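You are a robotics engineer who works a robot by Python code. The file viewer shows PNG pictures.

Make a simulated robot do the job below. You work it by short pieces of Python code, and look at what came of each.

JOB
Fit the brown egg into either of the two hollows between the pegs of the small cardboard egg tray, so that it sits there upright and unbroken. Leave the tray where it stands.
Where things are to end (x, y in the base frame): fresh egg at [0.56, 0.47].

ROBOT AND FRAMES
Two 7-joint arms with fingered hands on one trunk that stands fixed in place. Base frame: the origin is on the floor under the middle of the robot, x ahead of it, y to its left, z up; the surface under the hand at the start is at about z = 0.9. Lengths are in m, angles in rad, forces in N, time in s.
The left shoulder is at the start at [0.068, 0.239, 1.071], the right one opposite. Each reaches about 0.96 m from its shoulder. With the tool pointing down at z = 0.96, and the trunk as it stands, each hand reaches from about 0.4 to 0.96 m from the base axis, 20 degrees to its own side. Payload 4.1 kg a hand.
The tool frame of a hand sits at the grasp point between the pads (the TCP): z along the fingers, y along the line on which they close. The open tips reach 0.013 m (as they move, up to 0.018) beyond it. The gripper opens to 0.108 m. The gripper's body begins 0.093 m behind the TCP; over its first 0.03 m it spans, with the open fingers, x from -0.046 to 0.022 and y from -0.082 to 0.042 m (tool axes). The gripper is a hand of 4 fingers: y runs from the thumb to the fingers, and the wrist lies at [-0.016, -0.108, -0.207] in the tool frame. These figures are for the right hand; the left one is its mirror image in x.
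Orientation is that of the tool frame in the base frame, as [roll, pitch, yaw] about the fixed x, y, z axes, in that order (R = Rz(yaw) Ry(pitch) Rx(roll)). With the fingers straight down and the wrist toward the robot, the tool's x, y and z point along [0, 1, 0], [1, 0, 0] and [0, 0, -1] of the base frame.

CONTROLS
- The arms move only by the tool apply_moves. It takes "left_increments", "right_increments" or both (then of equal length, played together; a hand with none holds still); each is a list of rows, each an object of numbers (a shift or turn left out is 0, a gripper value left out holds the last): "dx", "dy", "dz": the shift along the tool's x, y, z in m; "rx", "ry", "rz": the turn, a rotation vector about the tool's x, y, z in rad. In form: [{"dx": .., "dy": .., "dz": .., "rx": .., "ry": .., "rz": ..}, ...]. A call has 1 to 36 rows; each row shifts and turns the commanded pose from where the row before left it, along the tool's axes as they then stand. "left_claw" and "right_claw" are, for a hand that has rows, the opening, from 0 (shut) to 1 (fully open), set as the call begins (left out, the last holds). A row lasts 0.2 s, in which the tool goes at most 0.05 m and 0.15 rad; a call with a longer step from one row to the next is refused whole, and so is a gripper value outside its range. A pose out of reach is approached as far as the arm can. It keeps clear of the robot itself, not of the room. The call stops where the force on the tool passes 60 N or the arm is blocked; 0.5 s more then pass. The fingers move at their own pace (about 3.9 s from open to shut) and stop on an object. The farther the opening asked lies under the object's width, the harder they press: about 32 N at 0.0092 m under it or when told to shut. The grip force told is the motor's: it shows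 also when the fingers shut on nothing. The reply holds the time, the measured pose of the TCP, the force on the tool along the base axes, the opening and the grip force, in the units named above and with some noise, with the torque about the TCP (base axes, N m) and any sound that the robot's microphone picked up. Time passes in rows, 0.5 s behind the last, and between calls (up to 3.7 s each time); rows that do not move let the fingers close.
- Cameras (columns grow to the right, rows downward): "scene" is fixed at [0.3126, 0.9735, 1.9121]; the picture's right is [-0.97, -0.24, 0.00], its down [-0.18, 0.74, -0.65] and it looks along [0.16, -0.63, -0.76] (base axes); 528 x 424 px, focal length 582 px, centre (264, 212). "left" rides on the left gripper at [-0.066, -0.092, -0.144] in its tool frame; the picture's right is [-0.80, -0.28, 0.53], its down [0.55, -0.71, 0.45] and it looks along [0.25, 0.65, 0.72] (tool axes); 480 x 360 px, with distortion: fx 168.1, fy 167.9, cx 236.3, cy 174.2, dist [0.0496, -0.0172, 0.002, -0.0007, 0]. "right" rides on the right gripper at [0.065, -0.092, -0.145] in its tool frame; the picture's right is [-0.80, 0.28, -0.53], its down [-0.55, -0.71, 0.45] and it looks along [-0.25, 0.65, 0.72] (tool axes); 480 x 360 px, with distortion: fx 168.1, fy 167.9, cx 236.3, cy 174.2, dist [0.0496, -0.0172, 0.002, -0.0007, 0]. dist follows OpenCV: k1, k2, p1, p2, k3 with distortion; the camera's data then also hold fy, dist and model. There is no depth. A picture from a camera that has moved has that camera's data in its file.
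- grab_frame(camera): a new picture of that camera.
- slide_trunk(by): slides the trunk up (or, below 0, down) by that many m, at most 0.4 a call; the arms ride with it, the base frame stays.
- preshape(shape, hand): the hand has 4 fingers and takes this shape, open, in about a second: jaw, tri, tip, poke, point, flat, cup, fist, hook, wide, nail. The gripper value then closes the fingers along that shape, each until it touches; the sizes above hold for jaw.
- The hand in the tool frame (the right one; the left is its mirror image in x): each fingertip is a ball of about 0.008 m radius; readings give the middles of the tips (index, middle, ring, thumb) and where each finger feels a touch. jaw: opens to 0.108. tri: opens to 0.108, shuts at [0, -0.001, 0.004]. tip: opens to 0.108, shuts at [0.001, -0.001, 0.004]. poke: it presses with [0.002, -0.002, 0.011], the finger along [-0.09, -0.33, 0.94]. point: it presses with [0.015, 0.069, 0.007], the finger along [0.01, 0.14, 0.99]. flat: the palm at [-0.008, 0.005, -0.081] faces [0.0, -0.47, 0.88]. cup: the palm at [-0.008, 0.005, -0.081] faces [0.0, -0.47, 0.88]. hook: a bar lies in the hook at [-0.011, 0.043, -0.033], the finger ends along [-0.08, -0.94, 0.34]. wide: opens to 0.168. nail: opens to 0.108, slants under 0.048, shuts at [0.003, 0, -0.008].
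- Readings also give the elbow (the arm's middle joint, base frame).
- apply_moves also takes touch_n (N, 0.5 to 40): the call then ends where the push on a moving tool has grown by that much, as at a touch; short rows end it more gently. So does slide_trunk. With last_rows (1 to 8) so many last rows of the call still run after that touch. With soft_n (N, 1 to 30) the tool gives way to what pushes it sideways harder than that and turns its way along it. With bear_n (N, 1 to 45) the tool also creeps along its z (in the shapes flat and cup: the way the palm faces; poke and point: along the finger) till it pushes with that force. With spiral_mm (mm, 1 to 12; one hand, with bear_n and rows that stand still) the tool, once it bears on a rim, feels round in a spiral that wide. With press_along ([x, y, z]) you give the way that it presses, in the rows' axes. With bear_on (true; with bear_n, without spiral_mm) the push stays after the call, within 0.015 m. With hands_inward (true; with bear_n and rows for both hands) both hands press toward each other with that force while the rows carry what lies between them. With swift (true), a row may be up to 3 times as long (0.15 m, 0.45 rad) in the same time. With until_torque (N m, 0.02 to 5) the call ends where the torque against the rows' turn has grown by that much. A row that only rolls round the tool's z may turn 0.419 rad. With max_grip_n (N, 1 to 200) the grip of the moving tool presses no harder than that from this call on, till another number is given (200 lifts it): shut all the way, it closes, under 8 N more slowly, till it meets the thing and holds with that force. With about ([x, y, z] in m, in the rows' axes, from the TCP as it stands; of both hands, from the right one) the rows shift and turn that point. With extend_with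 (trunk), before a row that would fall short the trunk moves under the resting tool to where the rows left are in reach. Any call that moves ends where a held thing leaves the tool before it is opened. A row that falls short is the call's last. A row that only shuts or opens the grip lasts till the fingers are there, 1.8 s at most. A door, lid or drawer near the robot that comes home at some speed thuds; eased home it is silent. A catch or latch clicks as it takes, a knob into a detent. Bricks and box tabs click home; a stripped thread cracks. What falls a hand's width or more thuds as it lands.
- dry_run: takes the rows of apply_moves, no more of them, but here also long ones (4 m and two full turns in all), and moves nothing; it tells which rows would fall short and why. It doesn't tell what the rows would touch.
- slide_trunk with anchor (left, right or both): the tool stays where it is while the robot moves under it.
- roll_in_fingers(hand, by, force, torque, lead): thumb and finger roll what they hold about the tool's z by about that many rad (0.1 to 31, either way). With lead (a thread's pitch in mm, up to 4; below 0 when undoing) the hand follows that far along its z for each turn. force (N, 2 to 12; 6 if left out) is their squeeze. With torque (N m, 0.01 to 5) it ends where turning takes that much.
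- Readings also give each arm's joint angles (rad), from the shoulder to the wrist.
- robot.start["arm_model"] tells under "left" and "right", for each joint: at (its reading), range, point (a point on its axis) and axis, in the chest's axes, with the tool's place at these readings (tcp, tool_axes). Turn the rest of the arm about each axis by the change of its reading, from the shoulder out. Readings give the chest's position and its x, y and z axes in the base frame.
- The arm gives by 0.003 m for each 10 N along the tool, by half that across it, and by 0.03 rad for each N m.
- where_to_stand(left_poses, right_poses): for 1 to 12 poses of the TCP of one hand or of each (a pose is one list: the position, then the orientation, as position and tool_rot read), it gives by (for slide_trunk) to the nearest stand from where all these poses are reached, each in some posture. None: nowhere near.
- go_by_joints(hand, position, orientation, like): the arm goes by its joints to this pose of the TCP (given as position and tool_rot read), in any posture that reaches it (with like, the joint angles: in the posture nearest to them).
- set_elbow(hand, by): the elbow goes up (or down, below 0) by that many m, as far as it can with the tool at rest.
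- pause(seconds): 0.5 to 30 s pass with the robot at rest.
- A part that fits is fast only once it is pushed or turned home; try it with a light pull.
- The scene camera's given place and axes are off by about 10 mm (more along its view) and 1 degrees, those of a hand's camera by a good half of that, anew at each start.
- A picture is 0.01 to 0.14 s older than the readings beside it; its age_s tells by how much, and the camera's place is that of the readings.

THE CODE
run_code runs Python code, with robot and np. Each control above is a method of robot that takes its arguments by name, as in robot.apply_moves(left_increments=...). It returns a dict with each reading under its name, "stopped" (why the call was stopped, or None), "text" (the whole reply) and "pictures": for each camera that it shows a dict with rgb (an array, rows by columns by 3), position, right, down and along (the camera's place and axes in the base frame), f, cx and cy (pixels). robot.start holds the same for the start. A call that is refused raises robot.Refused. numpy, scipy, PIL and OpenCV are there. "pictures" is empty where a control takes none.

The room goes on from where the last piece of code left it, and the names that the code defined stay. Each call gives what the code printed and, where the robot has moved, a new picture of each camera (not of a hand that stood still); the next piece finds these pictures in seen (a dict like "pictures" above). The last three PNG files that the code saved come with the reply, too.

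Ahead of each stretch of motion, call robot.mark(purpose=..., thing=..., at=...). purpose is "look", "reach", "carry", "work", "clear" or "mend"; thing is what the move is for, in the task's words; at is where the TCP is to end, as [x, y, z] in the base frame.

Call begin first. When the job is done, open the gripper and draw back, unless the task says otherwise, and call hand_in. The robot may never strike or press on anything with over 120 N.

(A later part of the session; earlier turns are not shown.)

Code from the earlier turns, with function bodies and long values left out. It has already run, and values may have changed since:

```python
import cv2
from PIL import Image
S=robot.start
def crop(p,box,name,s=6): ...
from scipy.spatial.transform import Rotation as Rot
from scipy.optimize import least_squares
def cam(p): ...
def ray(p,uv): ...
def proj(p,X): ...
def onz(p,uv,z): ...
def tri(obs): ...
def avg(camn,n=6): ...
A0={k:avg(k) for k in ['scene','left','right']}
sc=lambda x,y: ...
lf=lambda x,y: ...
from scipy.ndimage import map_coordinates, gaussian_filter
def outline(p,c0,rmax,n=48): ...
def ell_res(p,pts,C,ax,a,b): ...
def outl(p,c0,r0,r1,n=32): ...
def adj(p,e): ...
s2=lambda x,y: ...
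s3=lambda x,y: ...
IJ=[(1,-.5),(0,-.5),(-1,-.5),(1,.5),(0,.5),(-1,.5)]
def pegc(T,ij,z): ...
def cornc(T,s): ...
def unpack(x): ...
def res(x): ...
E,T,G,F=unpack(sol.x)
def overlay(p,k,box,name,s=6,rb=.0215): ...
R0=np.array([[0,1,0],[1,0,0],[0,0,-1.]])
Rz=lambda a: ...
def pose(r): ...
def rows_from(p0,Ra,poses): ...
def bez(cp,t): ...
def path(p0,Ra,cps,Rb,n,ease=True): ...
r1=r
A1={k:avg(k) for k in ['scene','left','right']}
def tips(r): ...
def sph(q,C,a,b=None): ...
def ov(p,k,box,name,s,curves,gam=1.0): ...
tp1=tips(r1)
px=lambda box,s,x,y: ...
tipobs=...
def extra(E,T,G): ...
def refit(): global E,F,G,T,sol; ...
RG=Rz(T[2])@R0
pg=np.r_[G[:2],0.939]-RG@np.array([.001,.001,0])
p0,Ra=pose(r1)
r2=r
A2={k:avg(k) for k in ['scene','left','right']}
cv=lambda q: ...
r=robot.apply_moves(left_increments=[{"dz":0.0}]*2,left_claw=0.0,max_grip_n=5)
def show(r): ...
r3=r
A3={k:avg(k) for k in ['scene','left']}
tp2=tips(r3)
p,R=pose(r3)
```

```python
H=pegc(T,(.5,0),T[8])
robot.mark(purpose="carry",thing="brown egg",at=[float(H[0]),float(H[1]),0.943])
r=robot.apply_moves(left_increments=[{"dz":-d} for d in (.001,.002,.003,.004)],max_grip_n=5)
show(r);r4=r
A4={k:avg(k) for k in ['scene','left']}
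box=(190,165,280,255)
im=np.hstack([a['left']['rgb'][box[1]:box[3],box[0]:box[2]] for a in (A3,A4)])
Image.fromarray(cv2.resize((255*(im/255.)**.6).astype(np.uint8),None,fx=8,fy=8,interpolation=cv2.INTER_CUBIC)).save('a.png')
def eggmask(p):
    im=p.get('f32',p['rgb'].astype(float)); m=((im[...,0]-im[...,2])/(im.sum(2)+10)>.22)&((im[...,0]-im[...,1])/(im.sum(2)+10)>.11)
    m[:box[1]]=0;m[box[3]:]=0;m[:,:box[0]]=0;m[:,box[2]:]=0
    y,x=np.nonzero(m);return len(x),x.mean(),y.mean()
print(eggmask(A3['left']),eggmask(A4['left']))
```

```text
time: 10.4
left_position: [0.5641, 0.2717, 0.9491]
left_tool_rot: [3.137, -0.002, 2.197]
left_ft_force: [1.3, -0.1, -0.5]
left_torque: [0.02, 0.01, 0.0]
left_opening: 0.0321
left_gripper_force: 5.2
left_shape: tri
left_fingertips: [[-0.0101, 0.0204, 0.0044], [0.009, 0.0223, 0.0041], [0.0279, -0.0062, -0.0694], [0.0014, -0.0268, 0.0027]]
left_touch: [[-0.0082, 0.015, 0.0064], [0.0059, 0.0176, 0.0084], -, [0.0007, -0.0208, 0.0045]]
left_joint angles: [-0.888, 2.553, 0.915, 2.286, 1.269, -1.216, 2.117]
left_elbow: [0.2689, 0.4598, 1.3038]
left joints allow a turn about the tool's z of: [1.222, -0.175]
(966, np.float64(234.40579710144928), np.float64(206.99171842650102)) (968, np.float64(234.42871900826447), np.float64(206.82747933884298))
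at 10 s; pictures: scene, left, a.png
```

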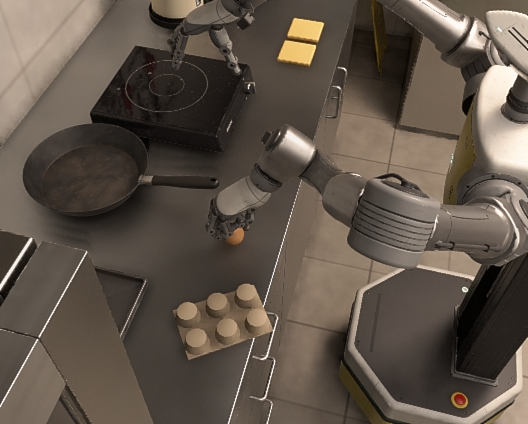

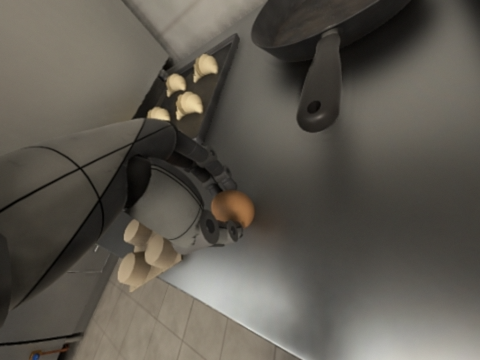

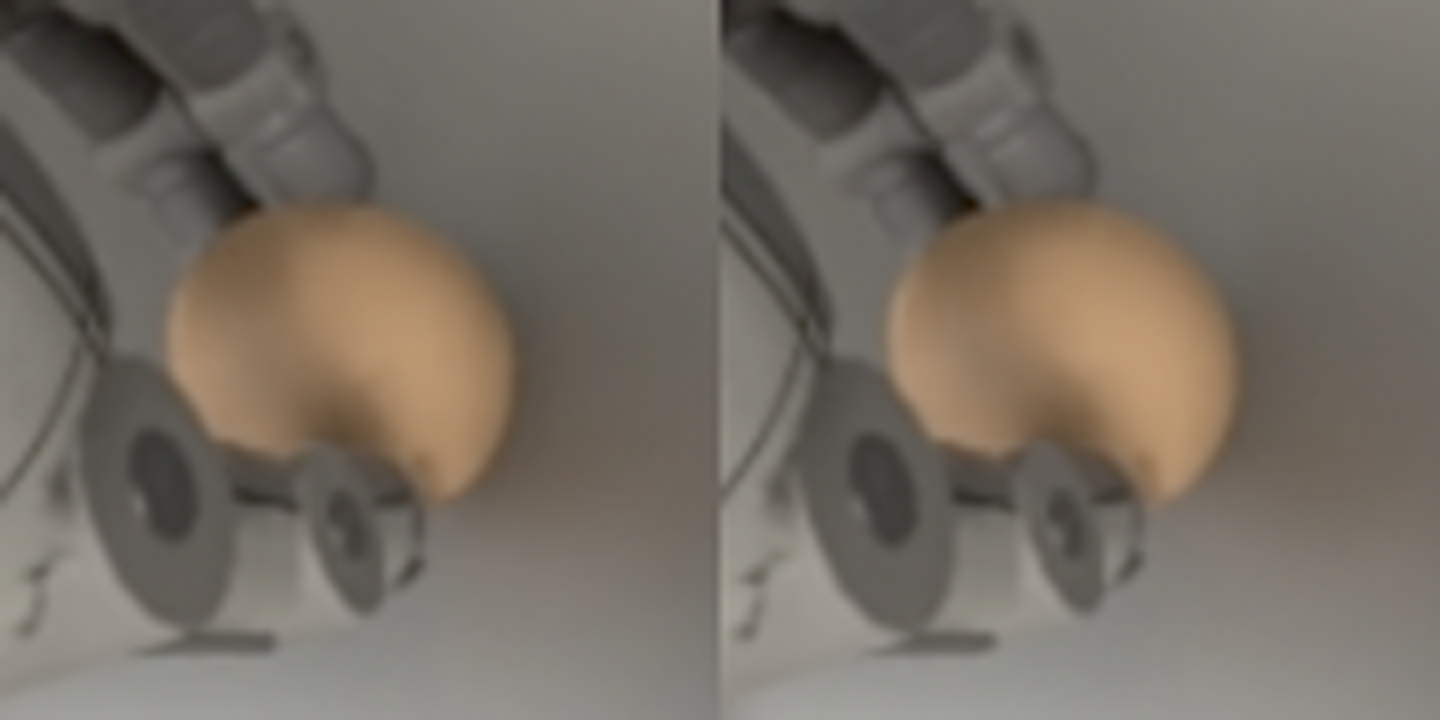

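```python
eg=G[:3]+RG@np.array([-.0005,-.0025,0])+(A4['left']['position']-A3['left']['position']);print(eg)
tg=np.r_[H[:2],0.962]
rows=path(eg,RG,[eg+[0,0.005,.08],tg+[0,-.005,.05],tg],RG,18)
print(np.array([bez([eg,eg+[0,0.005,.08],tg+[0,-.005,.05],tg],t) for t in np.linspace(0,1,11)]))
r=robot.apply_moves(left_increments=rows,max_grip_n=5)
show(r);r5=r
A5={k:avg(k) for k in ['scene','left']}
print(eggmask(A5['left']))
tt=np.linspace(0,2*np.pi,40);circ=np.c_[np.cos(tt),np.sin(tt),0*tt]
def cv2_(tp,eg): return lambda q:[(sph(q,t,.007),(0,255,0)) for t in tp]+[(sph(q,eg,G[3],G[4]),(0,128,255))]+[(pegc(T,ij,T[4])+T[5]*circ,(255,0,0)) for ij in IJ]
ov(A5['left'],'left',(165,140,325,290),'a.png',7,cv2_(tips(r5),tg),.7)
ov(A5['scene'],'scene',(160,260,290,370),'b.png',8,cv2_(tips(r5),tg),.7)
```

```text
[0.5635 0.2695 0.9368]
[[0.5635 0.2695 0.9368]
 [0.5633 0.2763 0.9583]
 [0.5629 0.2921 0.975 ]
 [0.5623 0.3148 0.987 ]
 [0.5615 0.342  0.9946]
 [0.5606 0.3714 0.9982]
 [0.5598 0.4009 0.9978]
 [0.559  0.4281 0.9937]
 [0.5583 0.4507 0.9863]
 [0.5579 0.4666 0.9756]
 [0.5577 0.4734 0.962 ]]
time: 14.4
left_position: [0.5581, 0.475, 0.9733]
left_tool_rot: [3.137, -0.004, 2.197]
left_ft_force: [0.0, -1.8, -1.1]
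left_torque: [0.02, 0.01, 0.0]
left_opening: 0.0321
left_gripper_force: 5.0
left_shape: tri
left_fingertips: [[-0.0101, 0.0204, 0.0044], [0.009, 0.0223, 0.0041], [0.0279, -0.0062, -0.0694], [0.0014, -0.0268, 0.0027]]
left_touch: [[-0.0089, 0.0149, 0.0061], [0.0057, 0.0163, 0.0086], -, [0.0013, -0.0202, 0.0041]]
left_joint angles: [-0.827, 2.107, 0.787, 2.155, 1.204, -1.161, 1.583]
left_elbow: [0.1509, 0.5673, 1.2437]
left joints allow a turn about the tool's z of: [2.618, -1.745]
(1021, np.float64(234.0969637610186), np.float64(206.949069539667))
at 14 s; pictures: scene, left, a.png, b.png
```

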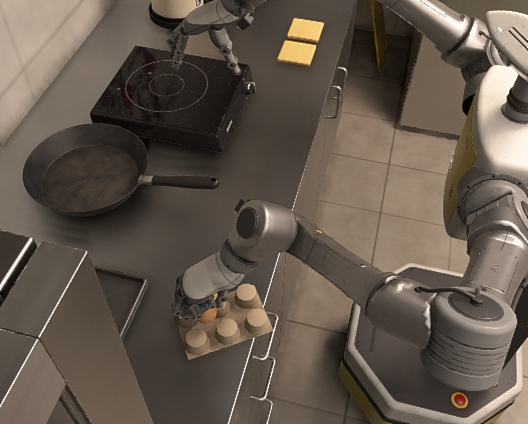

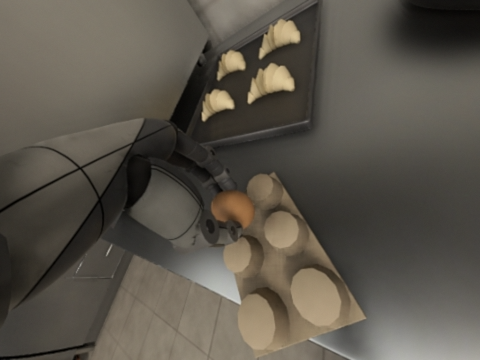

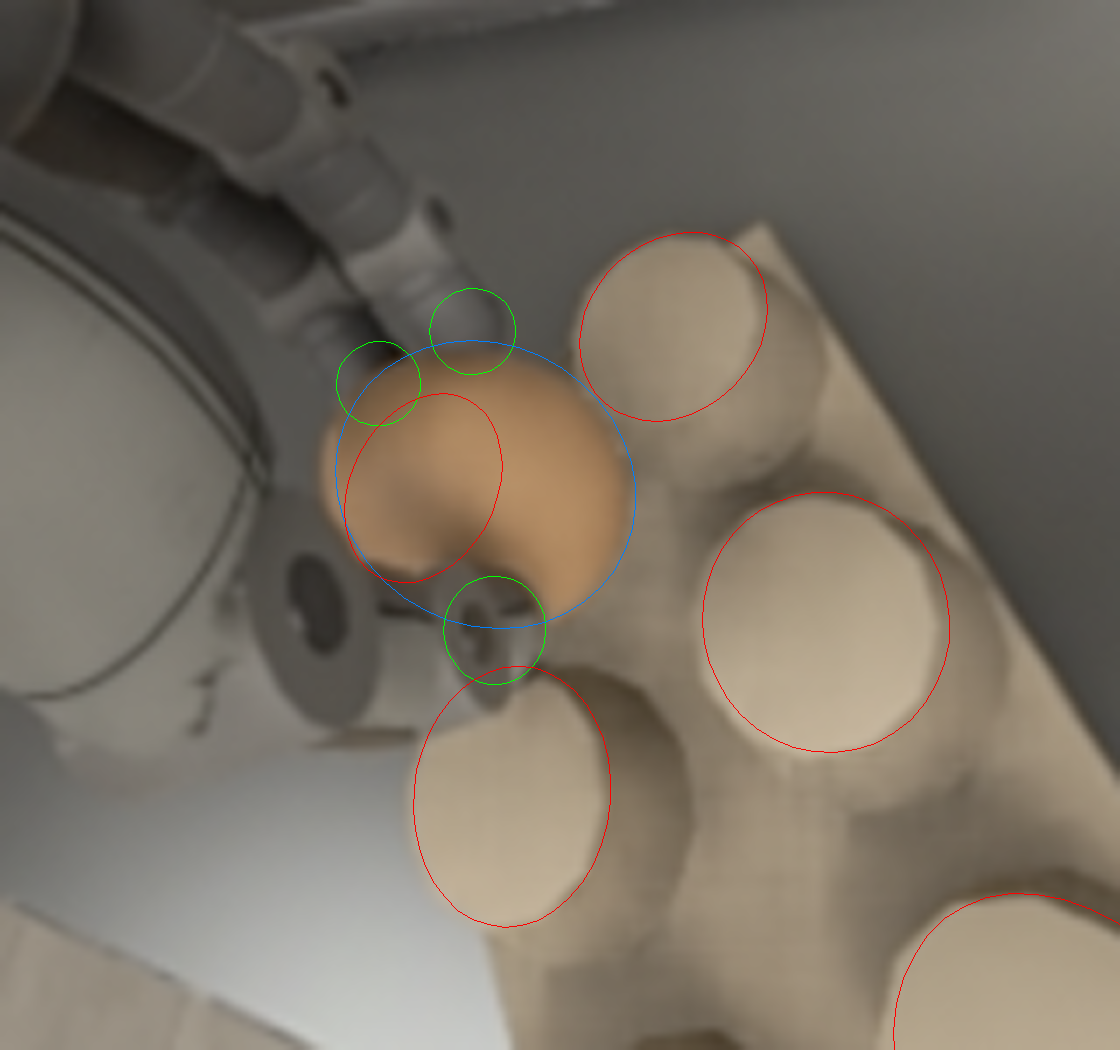

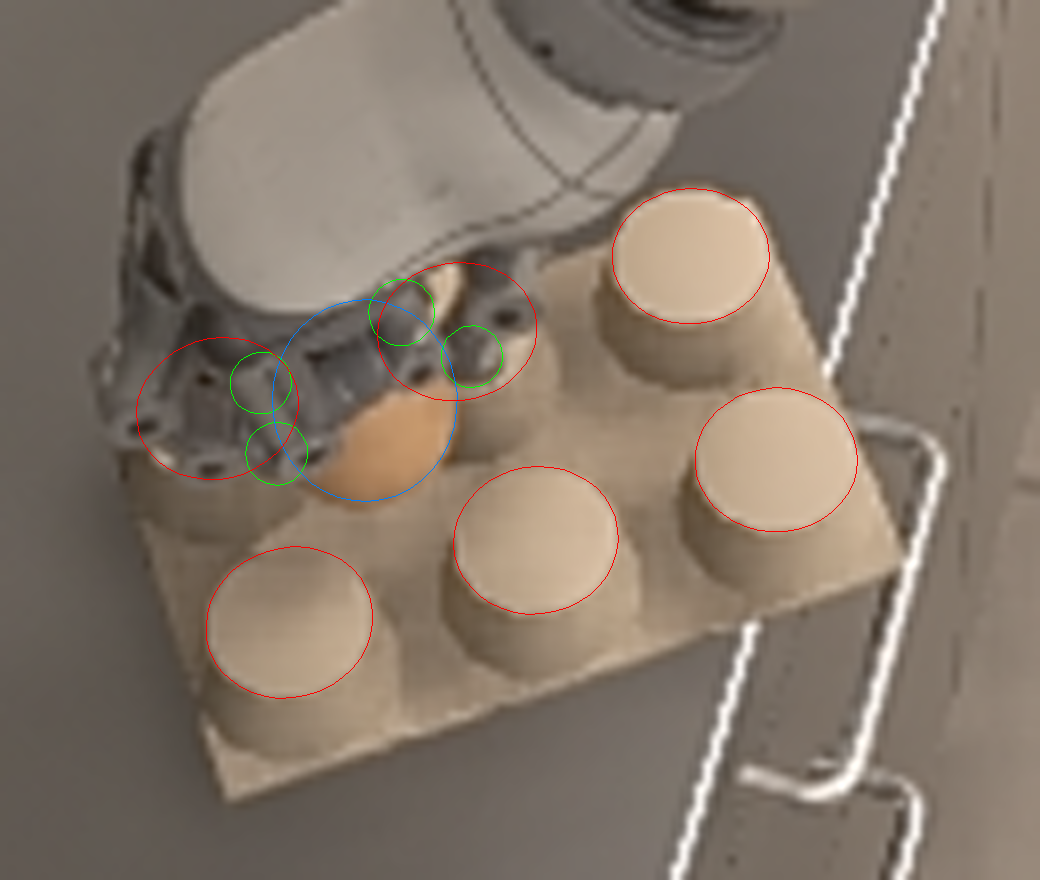

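```python
def snap(p,q,X,chan,w=3,thr=0):
    g=gaussian_filter(chan(p['f32']),.5);uv=proj(q,X)[:-1];c=uv.mean(0)
    tn=np.roll(uv,-1,0)-np.roll(uv,1,0);n=np.c_[tn[:,1],-tn[:,0]];n/=np.linalg.norm(n,axis=1)[:,None];n*=np.sign(((uv-c)*n).sum(1))[:,None]
    s=np.arange(-w,w,.05);o=[]
    for u,m in zip(uv,n):
        d=np.gradient(map_coordinates(g,[u[1]+s*m[1],u[0]+s*m[0]],order=3,mode='nearest'))/.05;i=np.argmin(d)
        if 0<i<len(s)-1 and -d[i]>thr:o.append(u+s[i]*m)
    return np.array(o)
lum=lambda a:a.mean(2); red=lambda a:a[...,0]-1.15*a[...,2]
qL=adj(A5['left'],E['left']);qS=adj(A5['scene'],E['scene'])
rr={i:snap(A5['left'],qL,pegc(T,IJ[i],T[4])+T[5]*circ,lum,3,3) for i in (0,1,2,4,5)}
rr[4]=rr[4][(rr[4][:,1]>246)|(rr[4][:,0]>244)]
def ft(x):
    TT=T.copy();TT[[0,1,2,4,5]]=x
    return np.concatenate([(np.linalg.norm(onz(qL,pts,TT[4])-pegc(TT,IJ[i],TT[4]),axis=1)-TT[5])/.0004 for i,pts in rr.items()])
s=least_squares(ft,T[[0,1,2,4,5]],loss='soft_l1',x_scale=.01);T5=T.copy();T5[[0,1,2,4,5]]=s.x;print(T5,s.cost,len(s.fun),'hollow',pegc(T5,(.5,0),T5[4]))
eL5=snap(A5['left'],qL,sph(qL,tg,G[3],G[4]),red,4,2);eL5=eL5[(eL5[:,1]<211)|((eL5[:,0]>246))]
eS5=snap(A5['scene'],qS,sph(qS,tg,G[3],G[4]),red,2.5,2);eS5=eS5[(eS5[:,1]>319)&(eS5[:,0]>198)|(eS5[:,1]>309)&(eS5[:,0]>210)]
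def fe(x):
    ax=np.array([x[3],x[4],1]);ax/=np.linalg.norm(ax)
    return np.r_[ell_res(qL,eL5,x[:3],ax,G[3],G[4])/.0004,ell_res(qS,eS5,x[:3],ax,G[3],G[4])/.0006,x[3:]/.1]
s=least_squares(fe,np.r_[tg,0,0],loss='soft_l1',x_scale=.01);e5=s.x[:3];print(s.x,s.cost,len(eL5),len(eS5))
def toolcam(A):
    c,Rc,_,_=cam(A['left']);c1,Rc1,_,_=cam(A1['left']);p1,R1=pose(r1)
    D=Rc@Rc1.T;return c+D@(p1-c1),D@R1
p,R=toolcam(A5);print('egg by touch',p+R@[0,-.0022,.011],'tcp',p)
T_=T;T=T5
ov(A5['left'],'left',(165,140,325,290),'a.png',7,cv2_(p+np.array(r5['left_fingertips'])@R.T,e5),.7);T=T_
```

```text
[0.5326 0.4578 0.6241 0.06   0.9272 0.0191 0.0845 0.0544 0.9036] 33.41864959491335 177 hollow [0.557  0.4753 0.9272]
[ 0.5566  0.4755  0.9617 -0.1122  0.0678] 12.383533426259321 27 13
egg by touch [0.5565 0.4739 0.963 ] tcp [0.5582 0.4752 0.974 ]
at 14 s; pictures: a.png
```

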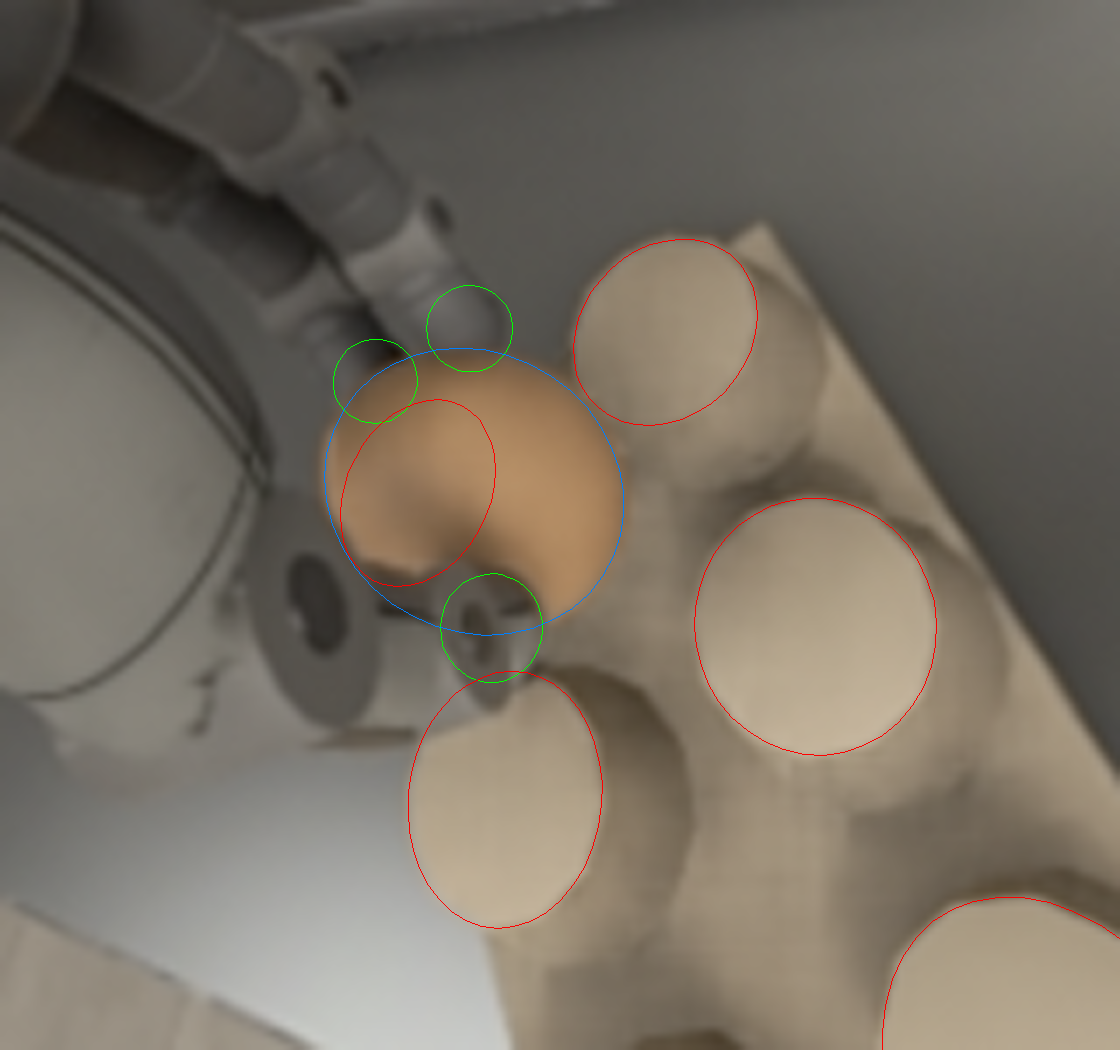

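```python
print((A5['left']['position']-A3['left']['position'])[2])
robot.mark(purpose="carry",thing="brown egg",at=[0.5586,0.4753,0.942])
dl=RG.T@np.array([.0005,.0002,0])
zs=[.002,.004,.004,.004,.004,.003,.003,.002,.0015,.001]+[.0006]*8
rows=[{"dz":z} for z in zs]
for q in rows[:2]: q.update(dx=float(dl[0]/2),dy=float(dl[1]/2))
r=robot.apply_moves(left_increments=rows,touch_n=2.0,max_grip_n=5)
print(r['stopped']);show(r);r6=r
A6={k:avg(k) for k in ['scene','left']}
print(eggmask(A6['left']),'above grasp height',(A6['left']['position']-A3['left']['position'])[2])
e6=e5+A6['left']['position']-A5['left']['position'];p,R=toolcam(A6);tp=p+np.array(r6['left_fingertips'])@R.T;print(e6,tp)
T_=T;T=T5
ov(A6['left'],'left',(165,130,325,280),'a.png',7,cv2_(tp,e6),.7);T=T_
ov(A6['scene'],'scene',(160,260,290,370),'b.png',8,cv2_(tp,e6),.7)
```

```text
0.035199999999999676
stopped in row 18 (left hand): the force on the tool changed by as much as was asked; the commanded pose now lies on the row's line, as far along as the tool got
time: 18.6
left_position: [0.5584, 0.4744, 0.9437]
left_tool_rot: [3.137, -0.004, 2.197]
left_ft_force: [-0.2, -0.4, -0.3]
left_torque: [-0.03, 0.02, -0.01]
left_opening: 0.0321
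left_gripper_force: 5.1
left_shape: tri
left_fingertips: [[-0.0101, 0.0204, 0.0044], [0.009, 0.0223, 0.0041], [0.0279, -0.0062, -0.0694], [0.0014, -0.0268, 0.0027]]
left_touch: [[-0.0079, 0.0158, 0.0056], [0.0063, 0.017, 0.0077], -, [0.001, -0.0201, 0.0046]]
left_joint angles: [-0.822, 2.14, 0.67, 2.166, 1.129, -1.075, 1.663]
left_elbow: [0.1558, 0.5687, 1.2471]
left joints allow a turn about the tool's z of: [2.443, -1.571]
stopped in row 18 (left hand): the force on the tool changed by as much as was asked; the commanded pose now lies on the row's line, as far along as the tool got
(1044, np.float64(234.4530651340996), np.float64(206.62452107279694)) above grasp height 0.0040999999999999925
[0.5582 0.4751 0.9306] [[0.5822 0.4785 0.9386]
 [0.5725 0.4951 0.9389]
 [0.5381 0.4933 1.0123]
 [0.5371 0.4602 0.94  ]]
at 19 s; pictures: scene, left, a.png, b.png
```

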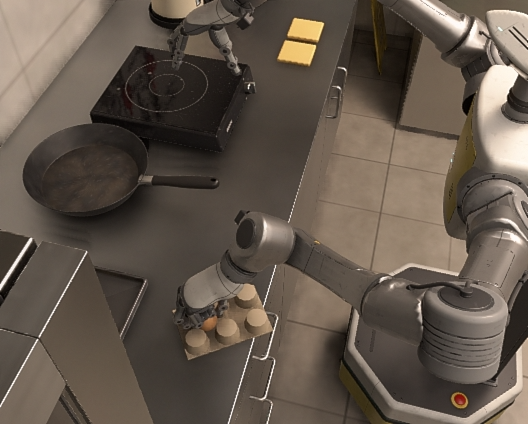

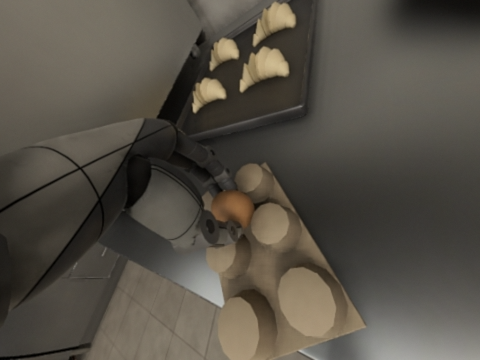

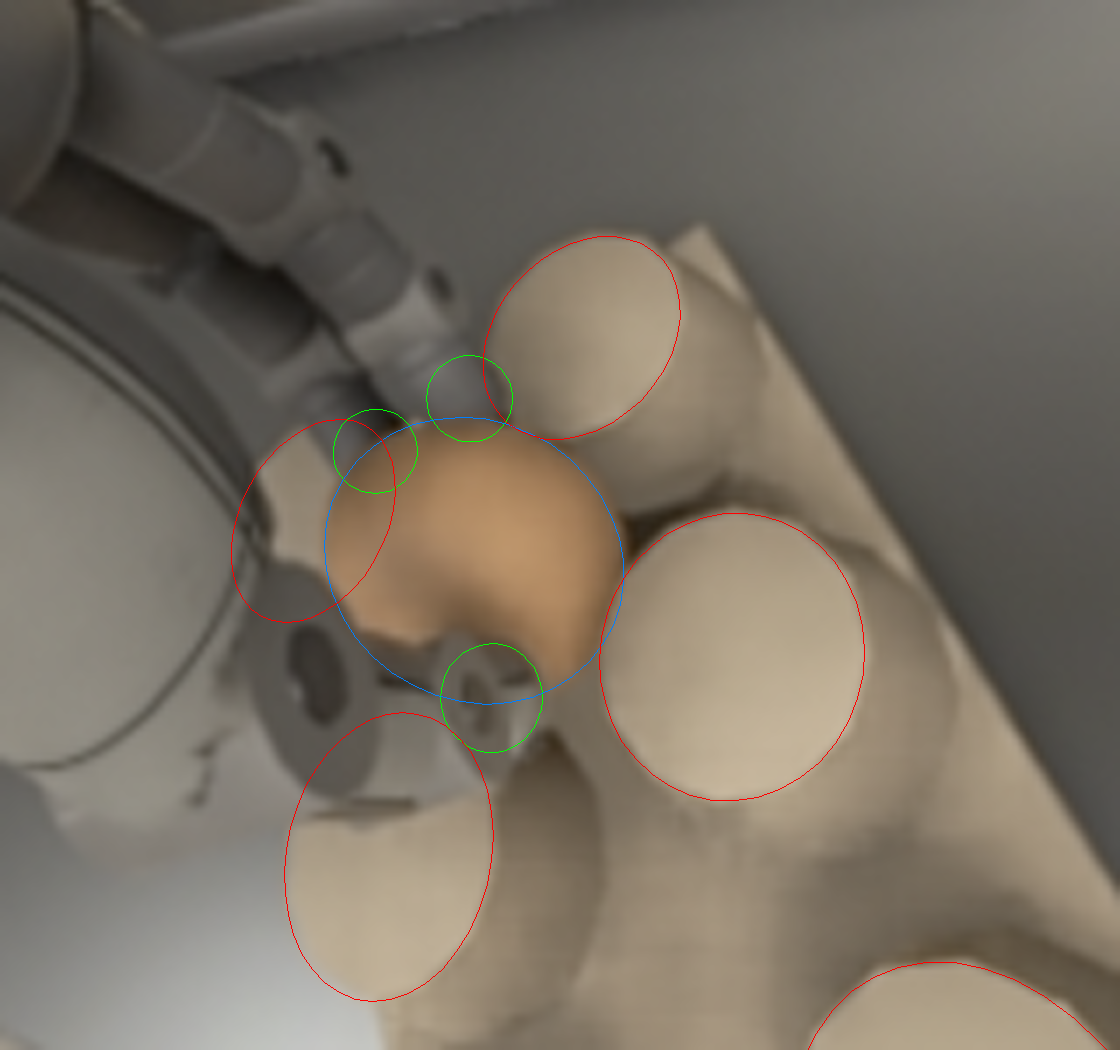

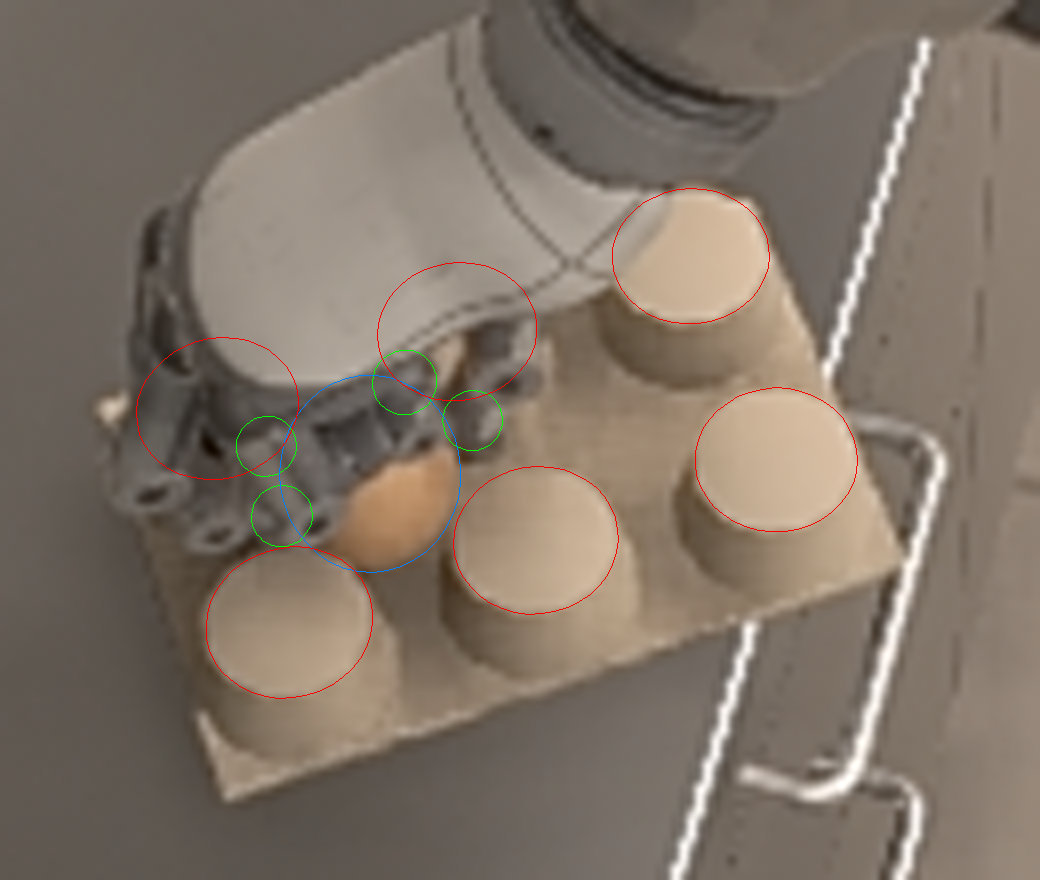

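```python
robot.mark(purpose="clear",thing="brown egg",at=[0.52,0.45,1.09])
r=robot.apply_moves(left_increments=[{"dz":0.0}],left_claw=0.56)
show(r);r7=r
if r['left_opening']>0.053 and r['left_gripper_force']<1:
    p0,Ra=pose(r)
    r=robot.apply_moves(left_increments=path(p0,Ra,[p0+[0,0,.05],p0+[0,0,.11],[.52,.45,1.09]],Ra,12),left_claw=0.8)
    show(r);r8=r
A8={k:avg(k) for k in ['scene','left']}
e8=np.r_[pegc(T5,(.5,0),0)[:2],.931]
crop(A8['left'],(190,140,330,290),'a.png',7);crop(A8['scene'],(160,260,290,370),'b.png',8)
ov(A8['scene'],'scene',(160,260,290,370),'c.png',8,cv2_([],np.r_[H[:2],.9316]),.8)
```

```text
time: 20.1
left_position: [0.5585, 0.4746, 0.9433]
left_tool_rot: [3.137, -0.004, 2.197]
left_ft_force: [-0.1, 0.5, -0.3]
left_mean force: [0.12, -0.09, 0.64]
left_torque: [-0.02, 0.0, 0.0]
left_opening: 0.0592
left_gripper_force: 0.0
left_shape: tri
left_fingertips: [[-0.0097, 0.0372, 0.004], [0.0093, 0.0387, 0.0051], [0.0274, -0.0087, -0.0597], [0.0036, -0.0392, 0.0025]]
left_joint angles: [-0.822, 2.14, 0.67, 2.168, 1.127, -1.075, 1.665]
left_elbow: [0.1558, 0.5687, 1.2471]
left joints allow a turn about the tool's z of: [2.443, -1.571]
time: 23.0
left_position: [0.5192, 0.4496, 1.0903]
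left_tool_rot: [3.133, -0.001, 2.197]
left_ft_force: [-0.2, 0.4, 0.0]
left_torque: [0.01, 0.0, 0.0]
left_opening: 0.0876
left_gripper_force: 0.1
left_shape: tri
left_fingertips: [[-0.0086, 0.0498, 0.0032], [0.0098, 0.0508, 0.005], [0.0274, -0.0087, -0.0597], [0.0057, -0.0509, 0.0027]]
left_joint angles: [-0.469, 2.063, 0.813, 2.18, 1.473, -1.436, 1.454]
left_elbow: [0.1227, 0.5747, 1.258]
left joints allow a turn about the tool's z of: [2.967, -1.571]
at 23 s; pictures: scene, left, a.png, b.png, c.png
```

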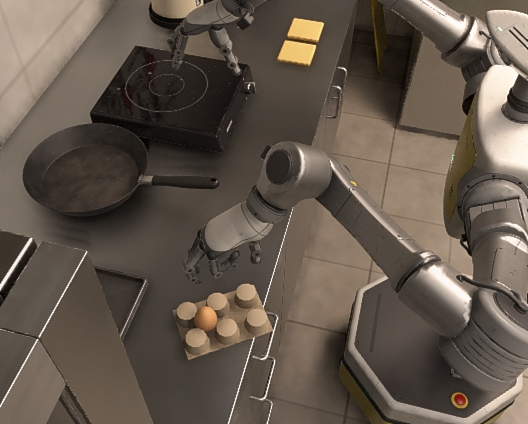

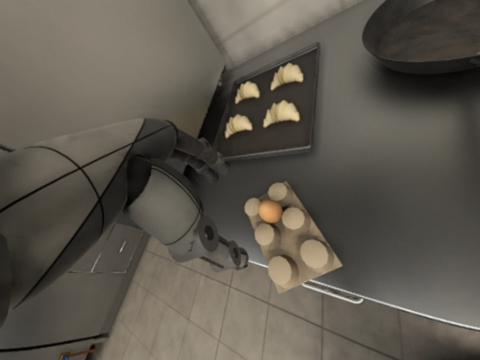

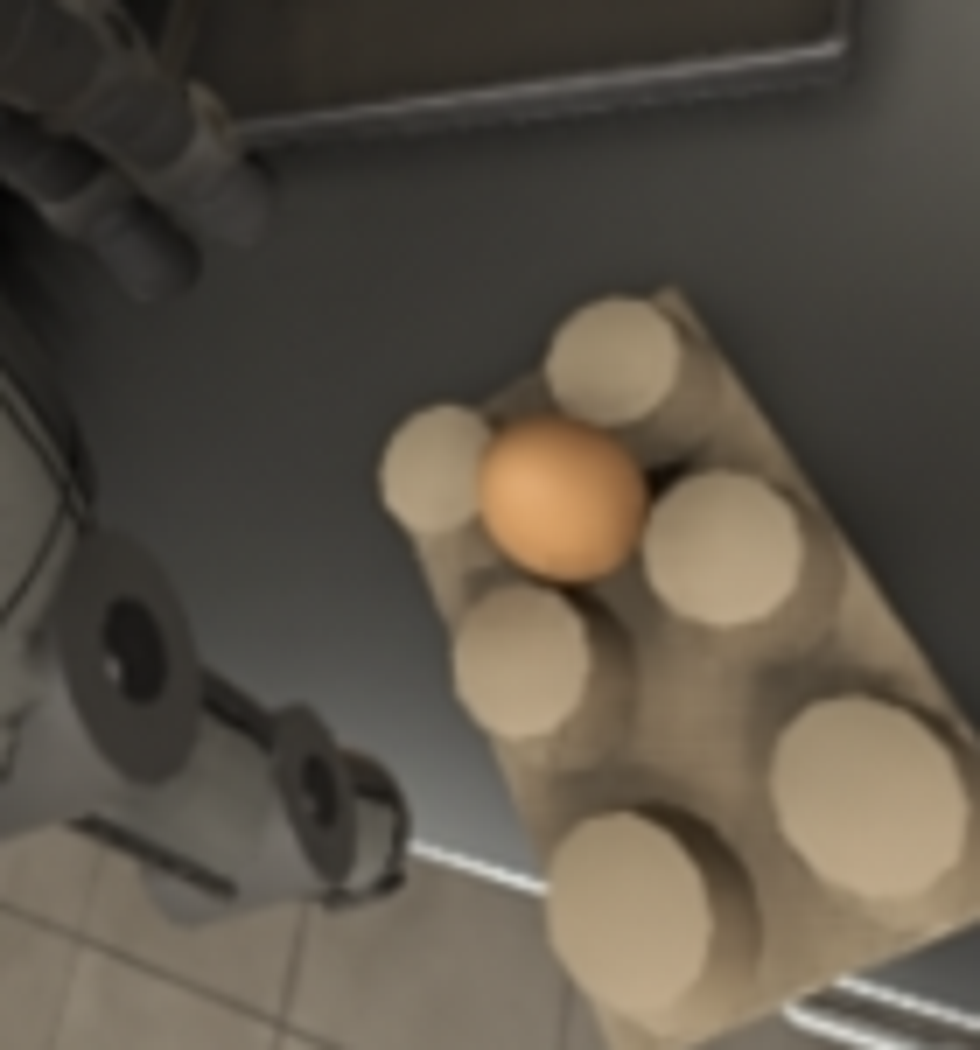

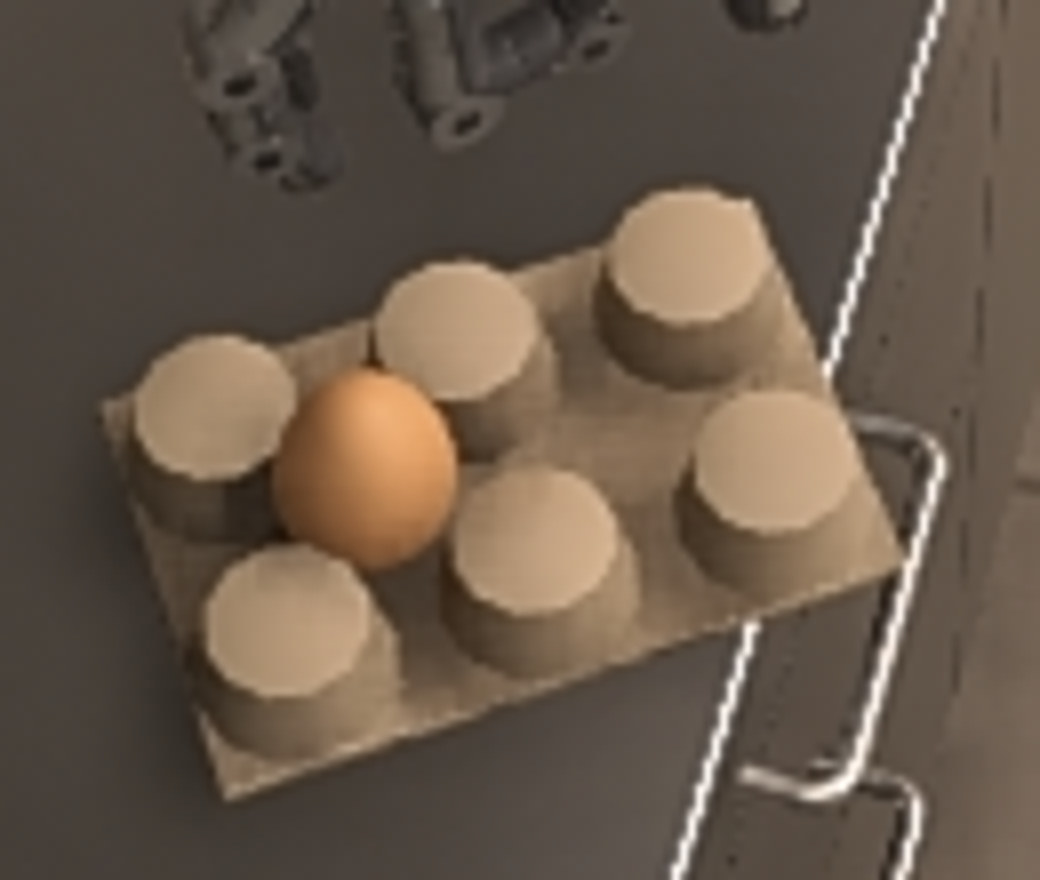

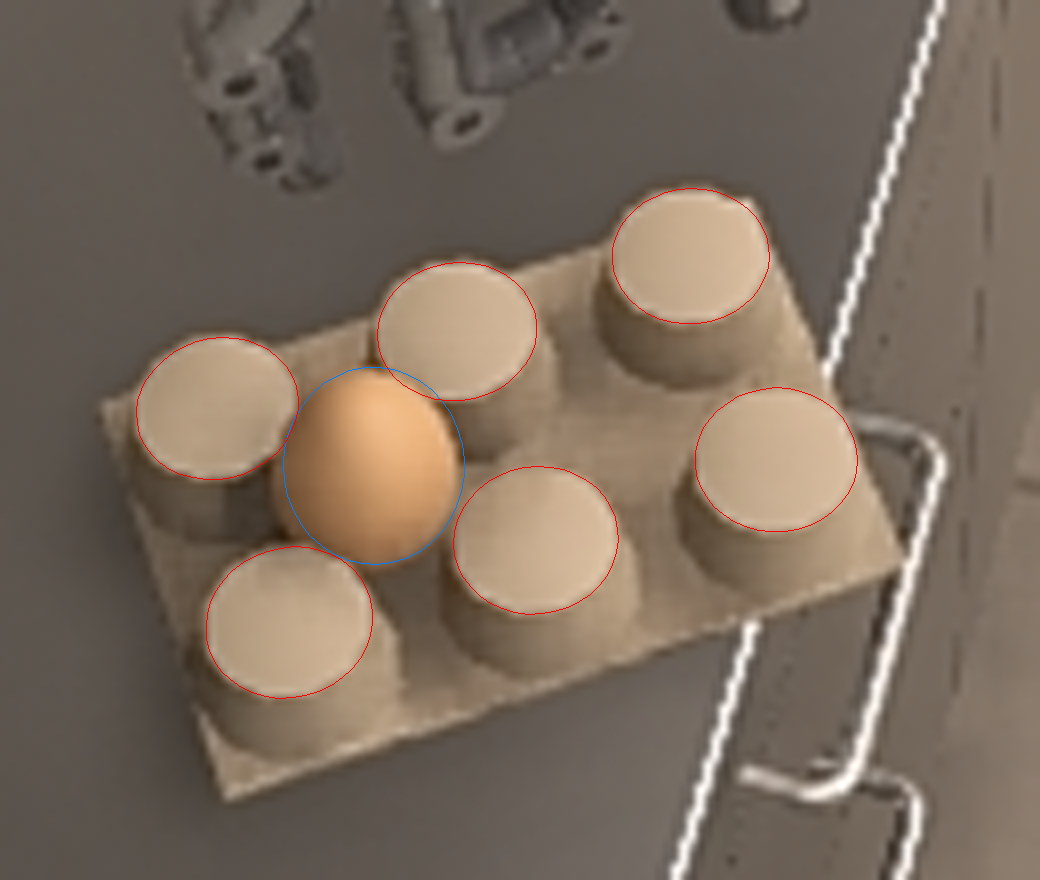

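```python
qL=adj(A8['left'],E['left']);qS=adj(A8['scene'],E['scene']);e8=np.array([.559,.475,.931])
eL5=snap(A8['left'],qL,sph(qL,e8,G[3],G[4]),red,3,2);eS5=snap(A8['scene'],qS,sph(qS,e8,G[3],G[4]),red,3,2)
s=least_squares(lambda x:np.r_[fe(x)[:-2],x[3:]],np.r_[e8,0,0],loss='soft_l1',x_scale=.01)
print(s.x,'tilt deg',np.degrees(np.arctan(np.hypot(*s.x[3:]))),s.cost)
```

```text
[ 0.5593  0.4747  0.9315 -0.1335 -0.022 ] tilt deg 7.707054576413663 45.939814451096936
at 23 s; pictures: none, as the robot has not moved
```

```python
th=np.linspace(0,np.pi,50)[:,None];ph=np.linspace(0,2*np.pi,72,endpoint=False)[None]
def ovoid(C,t,a,b,k):
    z=b*np.cos(th)+0*ph;rho=a*np.sin(th)*(1-k*np.cos(th))
    return Rot.from_rotvec([-t[1],t[0],0]).apply(np.c_[(rho*np.cos(ph)).ravel(),(rho*np.sin(ph)).ravel(),z.ravel()])+C
from scipy.spatial import ConvexHull
def sres(q,pts,X):
    eq=ConvexHull(proj(q,X)).equations;return (pts@eq[:,:2].T+eq[:,2]).max(1)
chrom=lambda a:200*(a[...,0]-a[...,1])/(a.sum(2)+30)
for chan in (chrom,lambda a:a[...,0]-1.15*a[...,1]):
    ref=[];fin=[]
    for k,p in (('scene',A0['scene']),('left',A0['left']),('right',A0['right']),('left',A1['left'])):
        q=adj(p,E[k]);ref.append((q,snap(p,q,sph(q,G[:3],G[3],G[4]),chan,3,1)))
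    for k,p in (('scene',A8['scene']),('left',A8['left'])):
        q=adj(p,E[k]);fin.append((q,snap(p,q,sph(q,e8,G[3],G[4]),chan,3,1)))
    def f(x):
        X=ovoid(x[:3],x[3:5],*x[10:13]);Y=ovoid(x[5:8],x[8:10],*x[10:13]);o=x[13:].reshape(6,3)
        return np.concatenate([sres(q,p+o[i,:2],X if i<4 else Y)/.3-o[i,2]/.3 for i,(q,p) in enumerate(ref+fin)]+[(o/[.7,.7,.3]).ravel()])
    s=least_squares(f,np.r_[G[:3],0,0,e8,0,0,.0212,.0276,.1,np.zeros(18)],loss='soft_l1',x_scale=np.r_[[.001]*3,.05,.05,[.001]*3,.05,.05,.001,.001,.05,[.5]*18],max_nfev=30)
    print(s.cost,s.x[:13],'tilt start/end',np.degrees(np.hypot(*s.x[3:5])),np.degrees(np.hypot(*s.x[8:10])))
```

```text
108.15267953667134 [ 0.5654  0.2723  0.9318 -0.056   0.0209  0.5579  0.4745  0.9364 -0.085  -0.0687  0.0217  0.0314  0.2422] tilt start/end 3.422861365739626 6.2592272850702235
107.22552066326199 [ 0.5656  0.2721  0.9306 -0.0441 -0.0011  0.558   0.4743  0.9364 -0.1518 -0.0607  0.0211  0.0288  0.1713] tilt start/end 2.5303508546339413 9.367748528551745
at 23 s; pictures: none, as the robot has not moved
```

```python
r=robot.pause(seconds=2)
A9={k:avg(k) for k in ['scene','left']}
def rect(p,k,C,n=480,w=.08):
    q=adj(p,E[k]);v=C-q['position'];v/=np.linalg.norm(v);u=np.cross(v,[0,0,1]);u/=np.linalg.norm(u);d=np.cross(v,u)
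    a,b=np.meshgrid(*[np.linspace(-w/2,w/2,n)]*2);uv=proj(q,C+a.reshape(-1,1)*u+b.reshape(-1,1)*d).reshape(n,n,2).astype(np.float32)
    im=(255*(cv2.remap(p['f32'].astype(np.float32),uv[...,0],uv[...,1],cv2.INTER_CUBIC).clip(0,255)/255)**.7).astype(np.uint8);im[:,n//2]=(0,255,0);return im
e9=np.array([.559,.4747,.9315])
Image.fromarray(np.vstack([np.hstack([rect(A0['scene'],'scene',G[:3]),rect(A8['scene'],'scene',e9),rect(A9['scene'],'scene',e9)]),np.hstack([rect(A1['left'],'left',G[:3]),rect(A8['left'],'left',e9),rect(A9['left'],'left',e9)])])).save('a.png')
for k in ('scene','left'):
    print([snap(A[k],adj(A[k],E[k]),sph(adj(A[k],E[k]),e9,G[3],G[4]),chrom,3,1).mean(0) for A in (A8,A9)])
```

```text
[array([205.4479, 318.2192]), array([205.2547, 318.0246])]
[array([269.7949, 210.8271]), array([269.6505, 210.6635])]
at 25 s; pictures: scene, a.png
```

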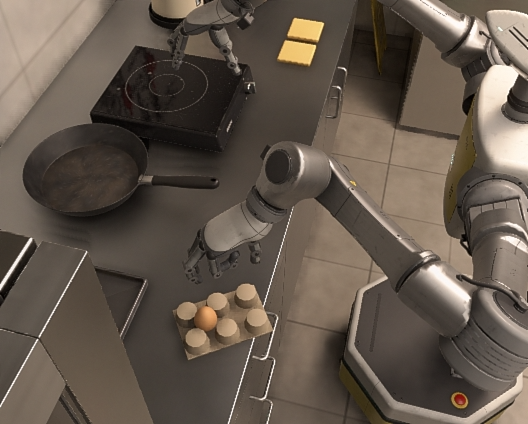

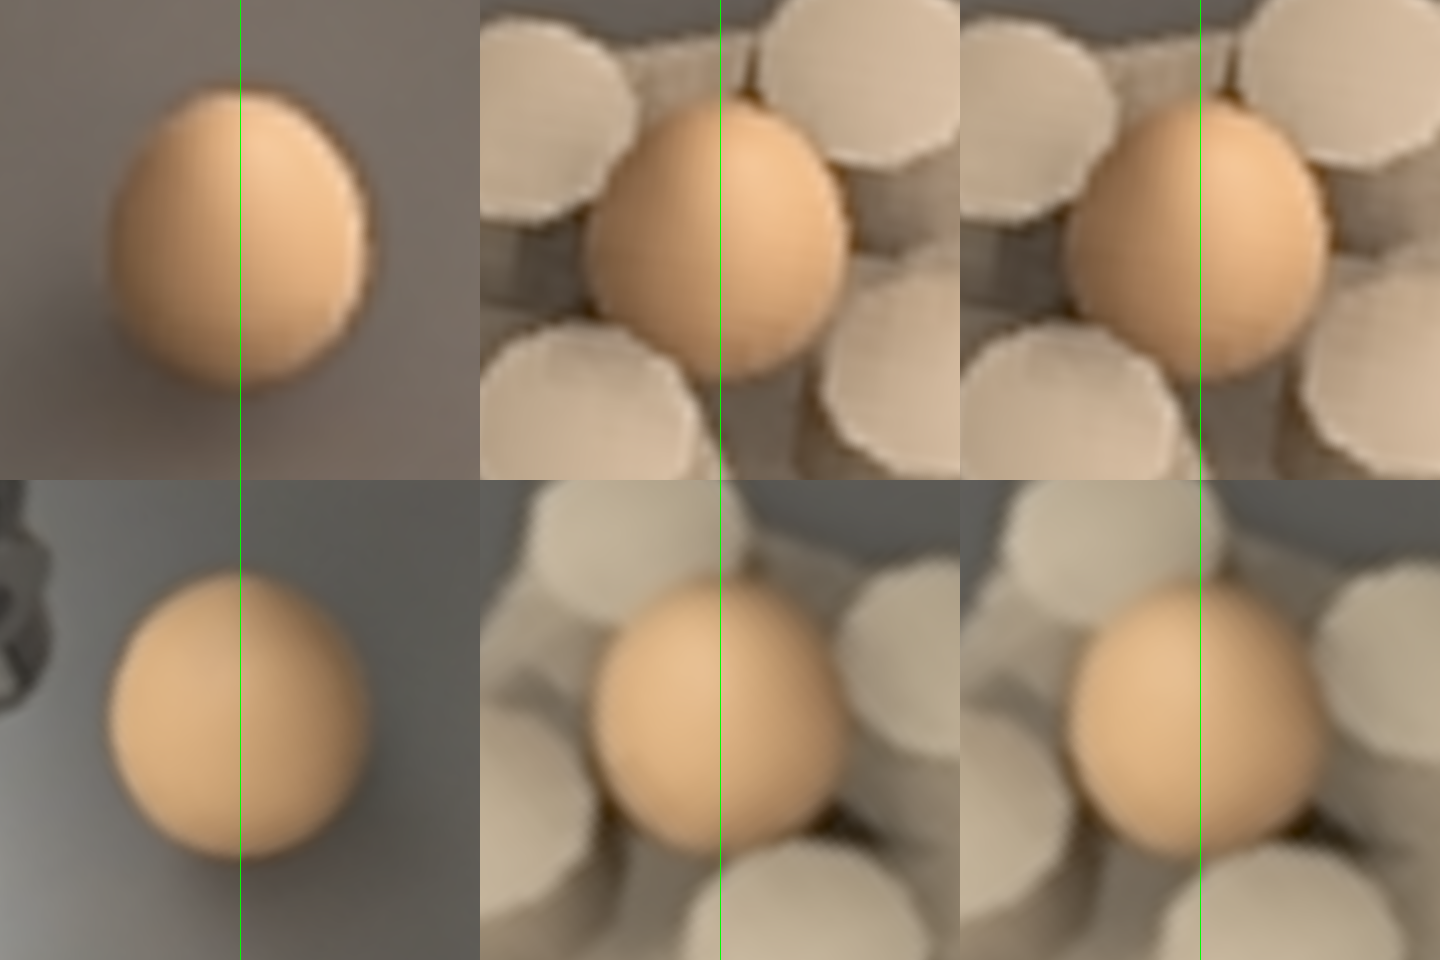

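Request:
hand_in()

```text
Handed in.
```

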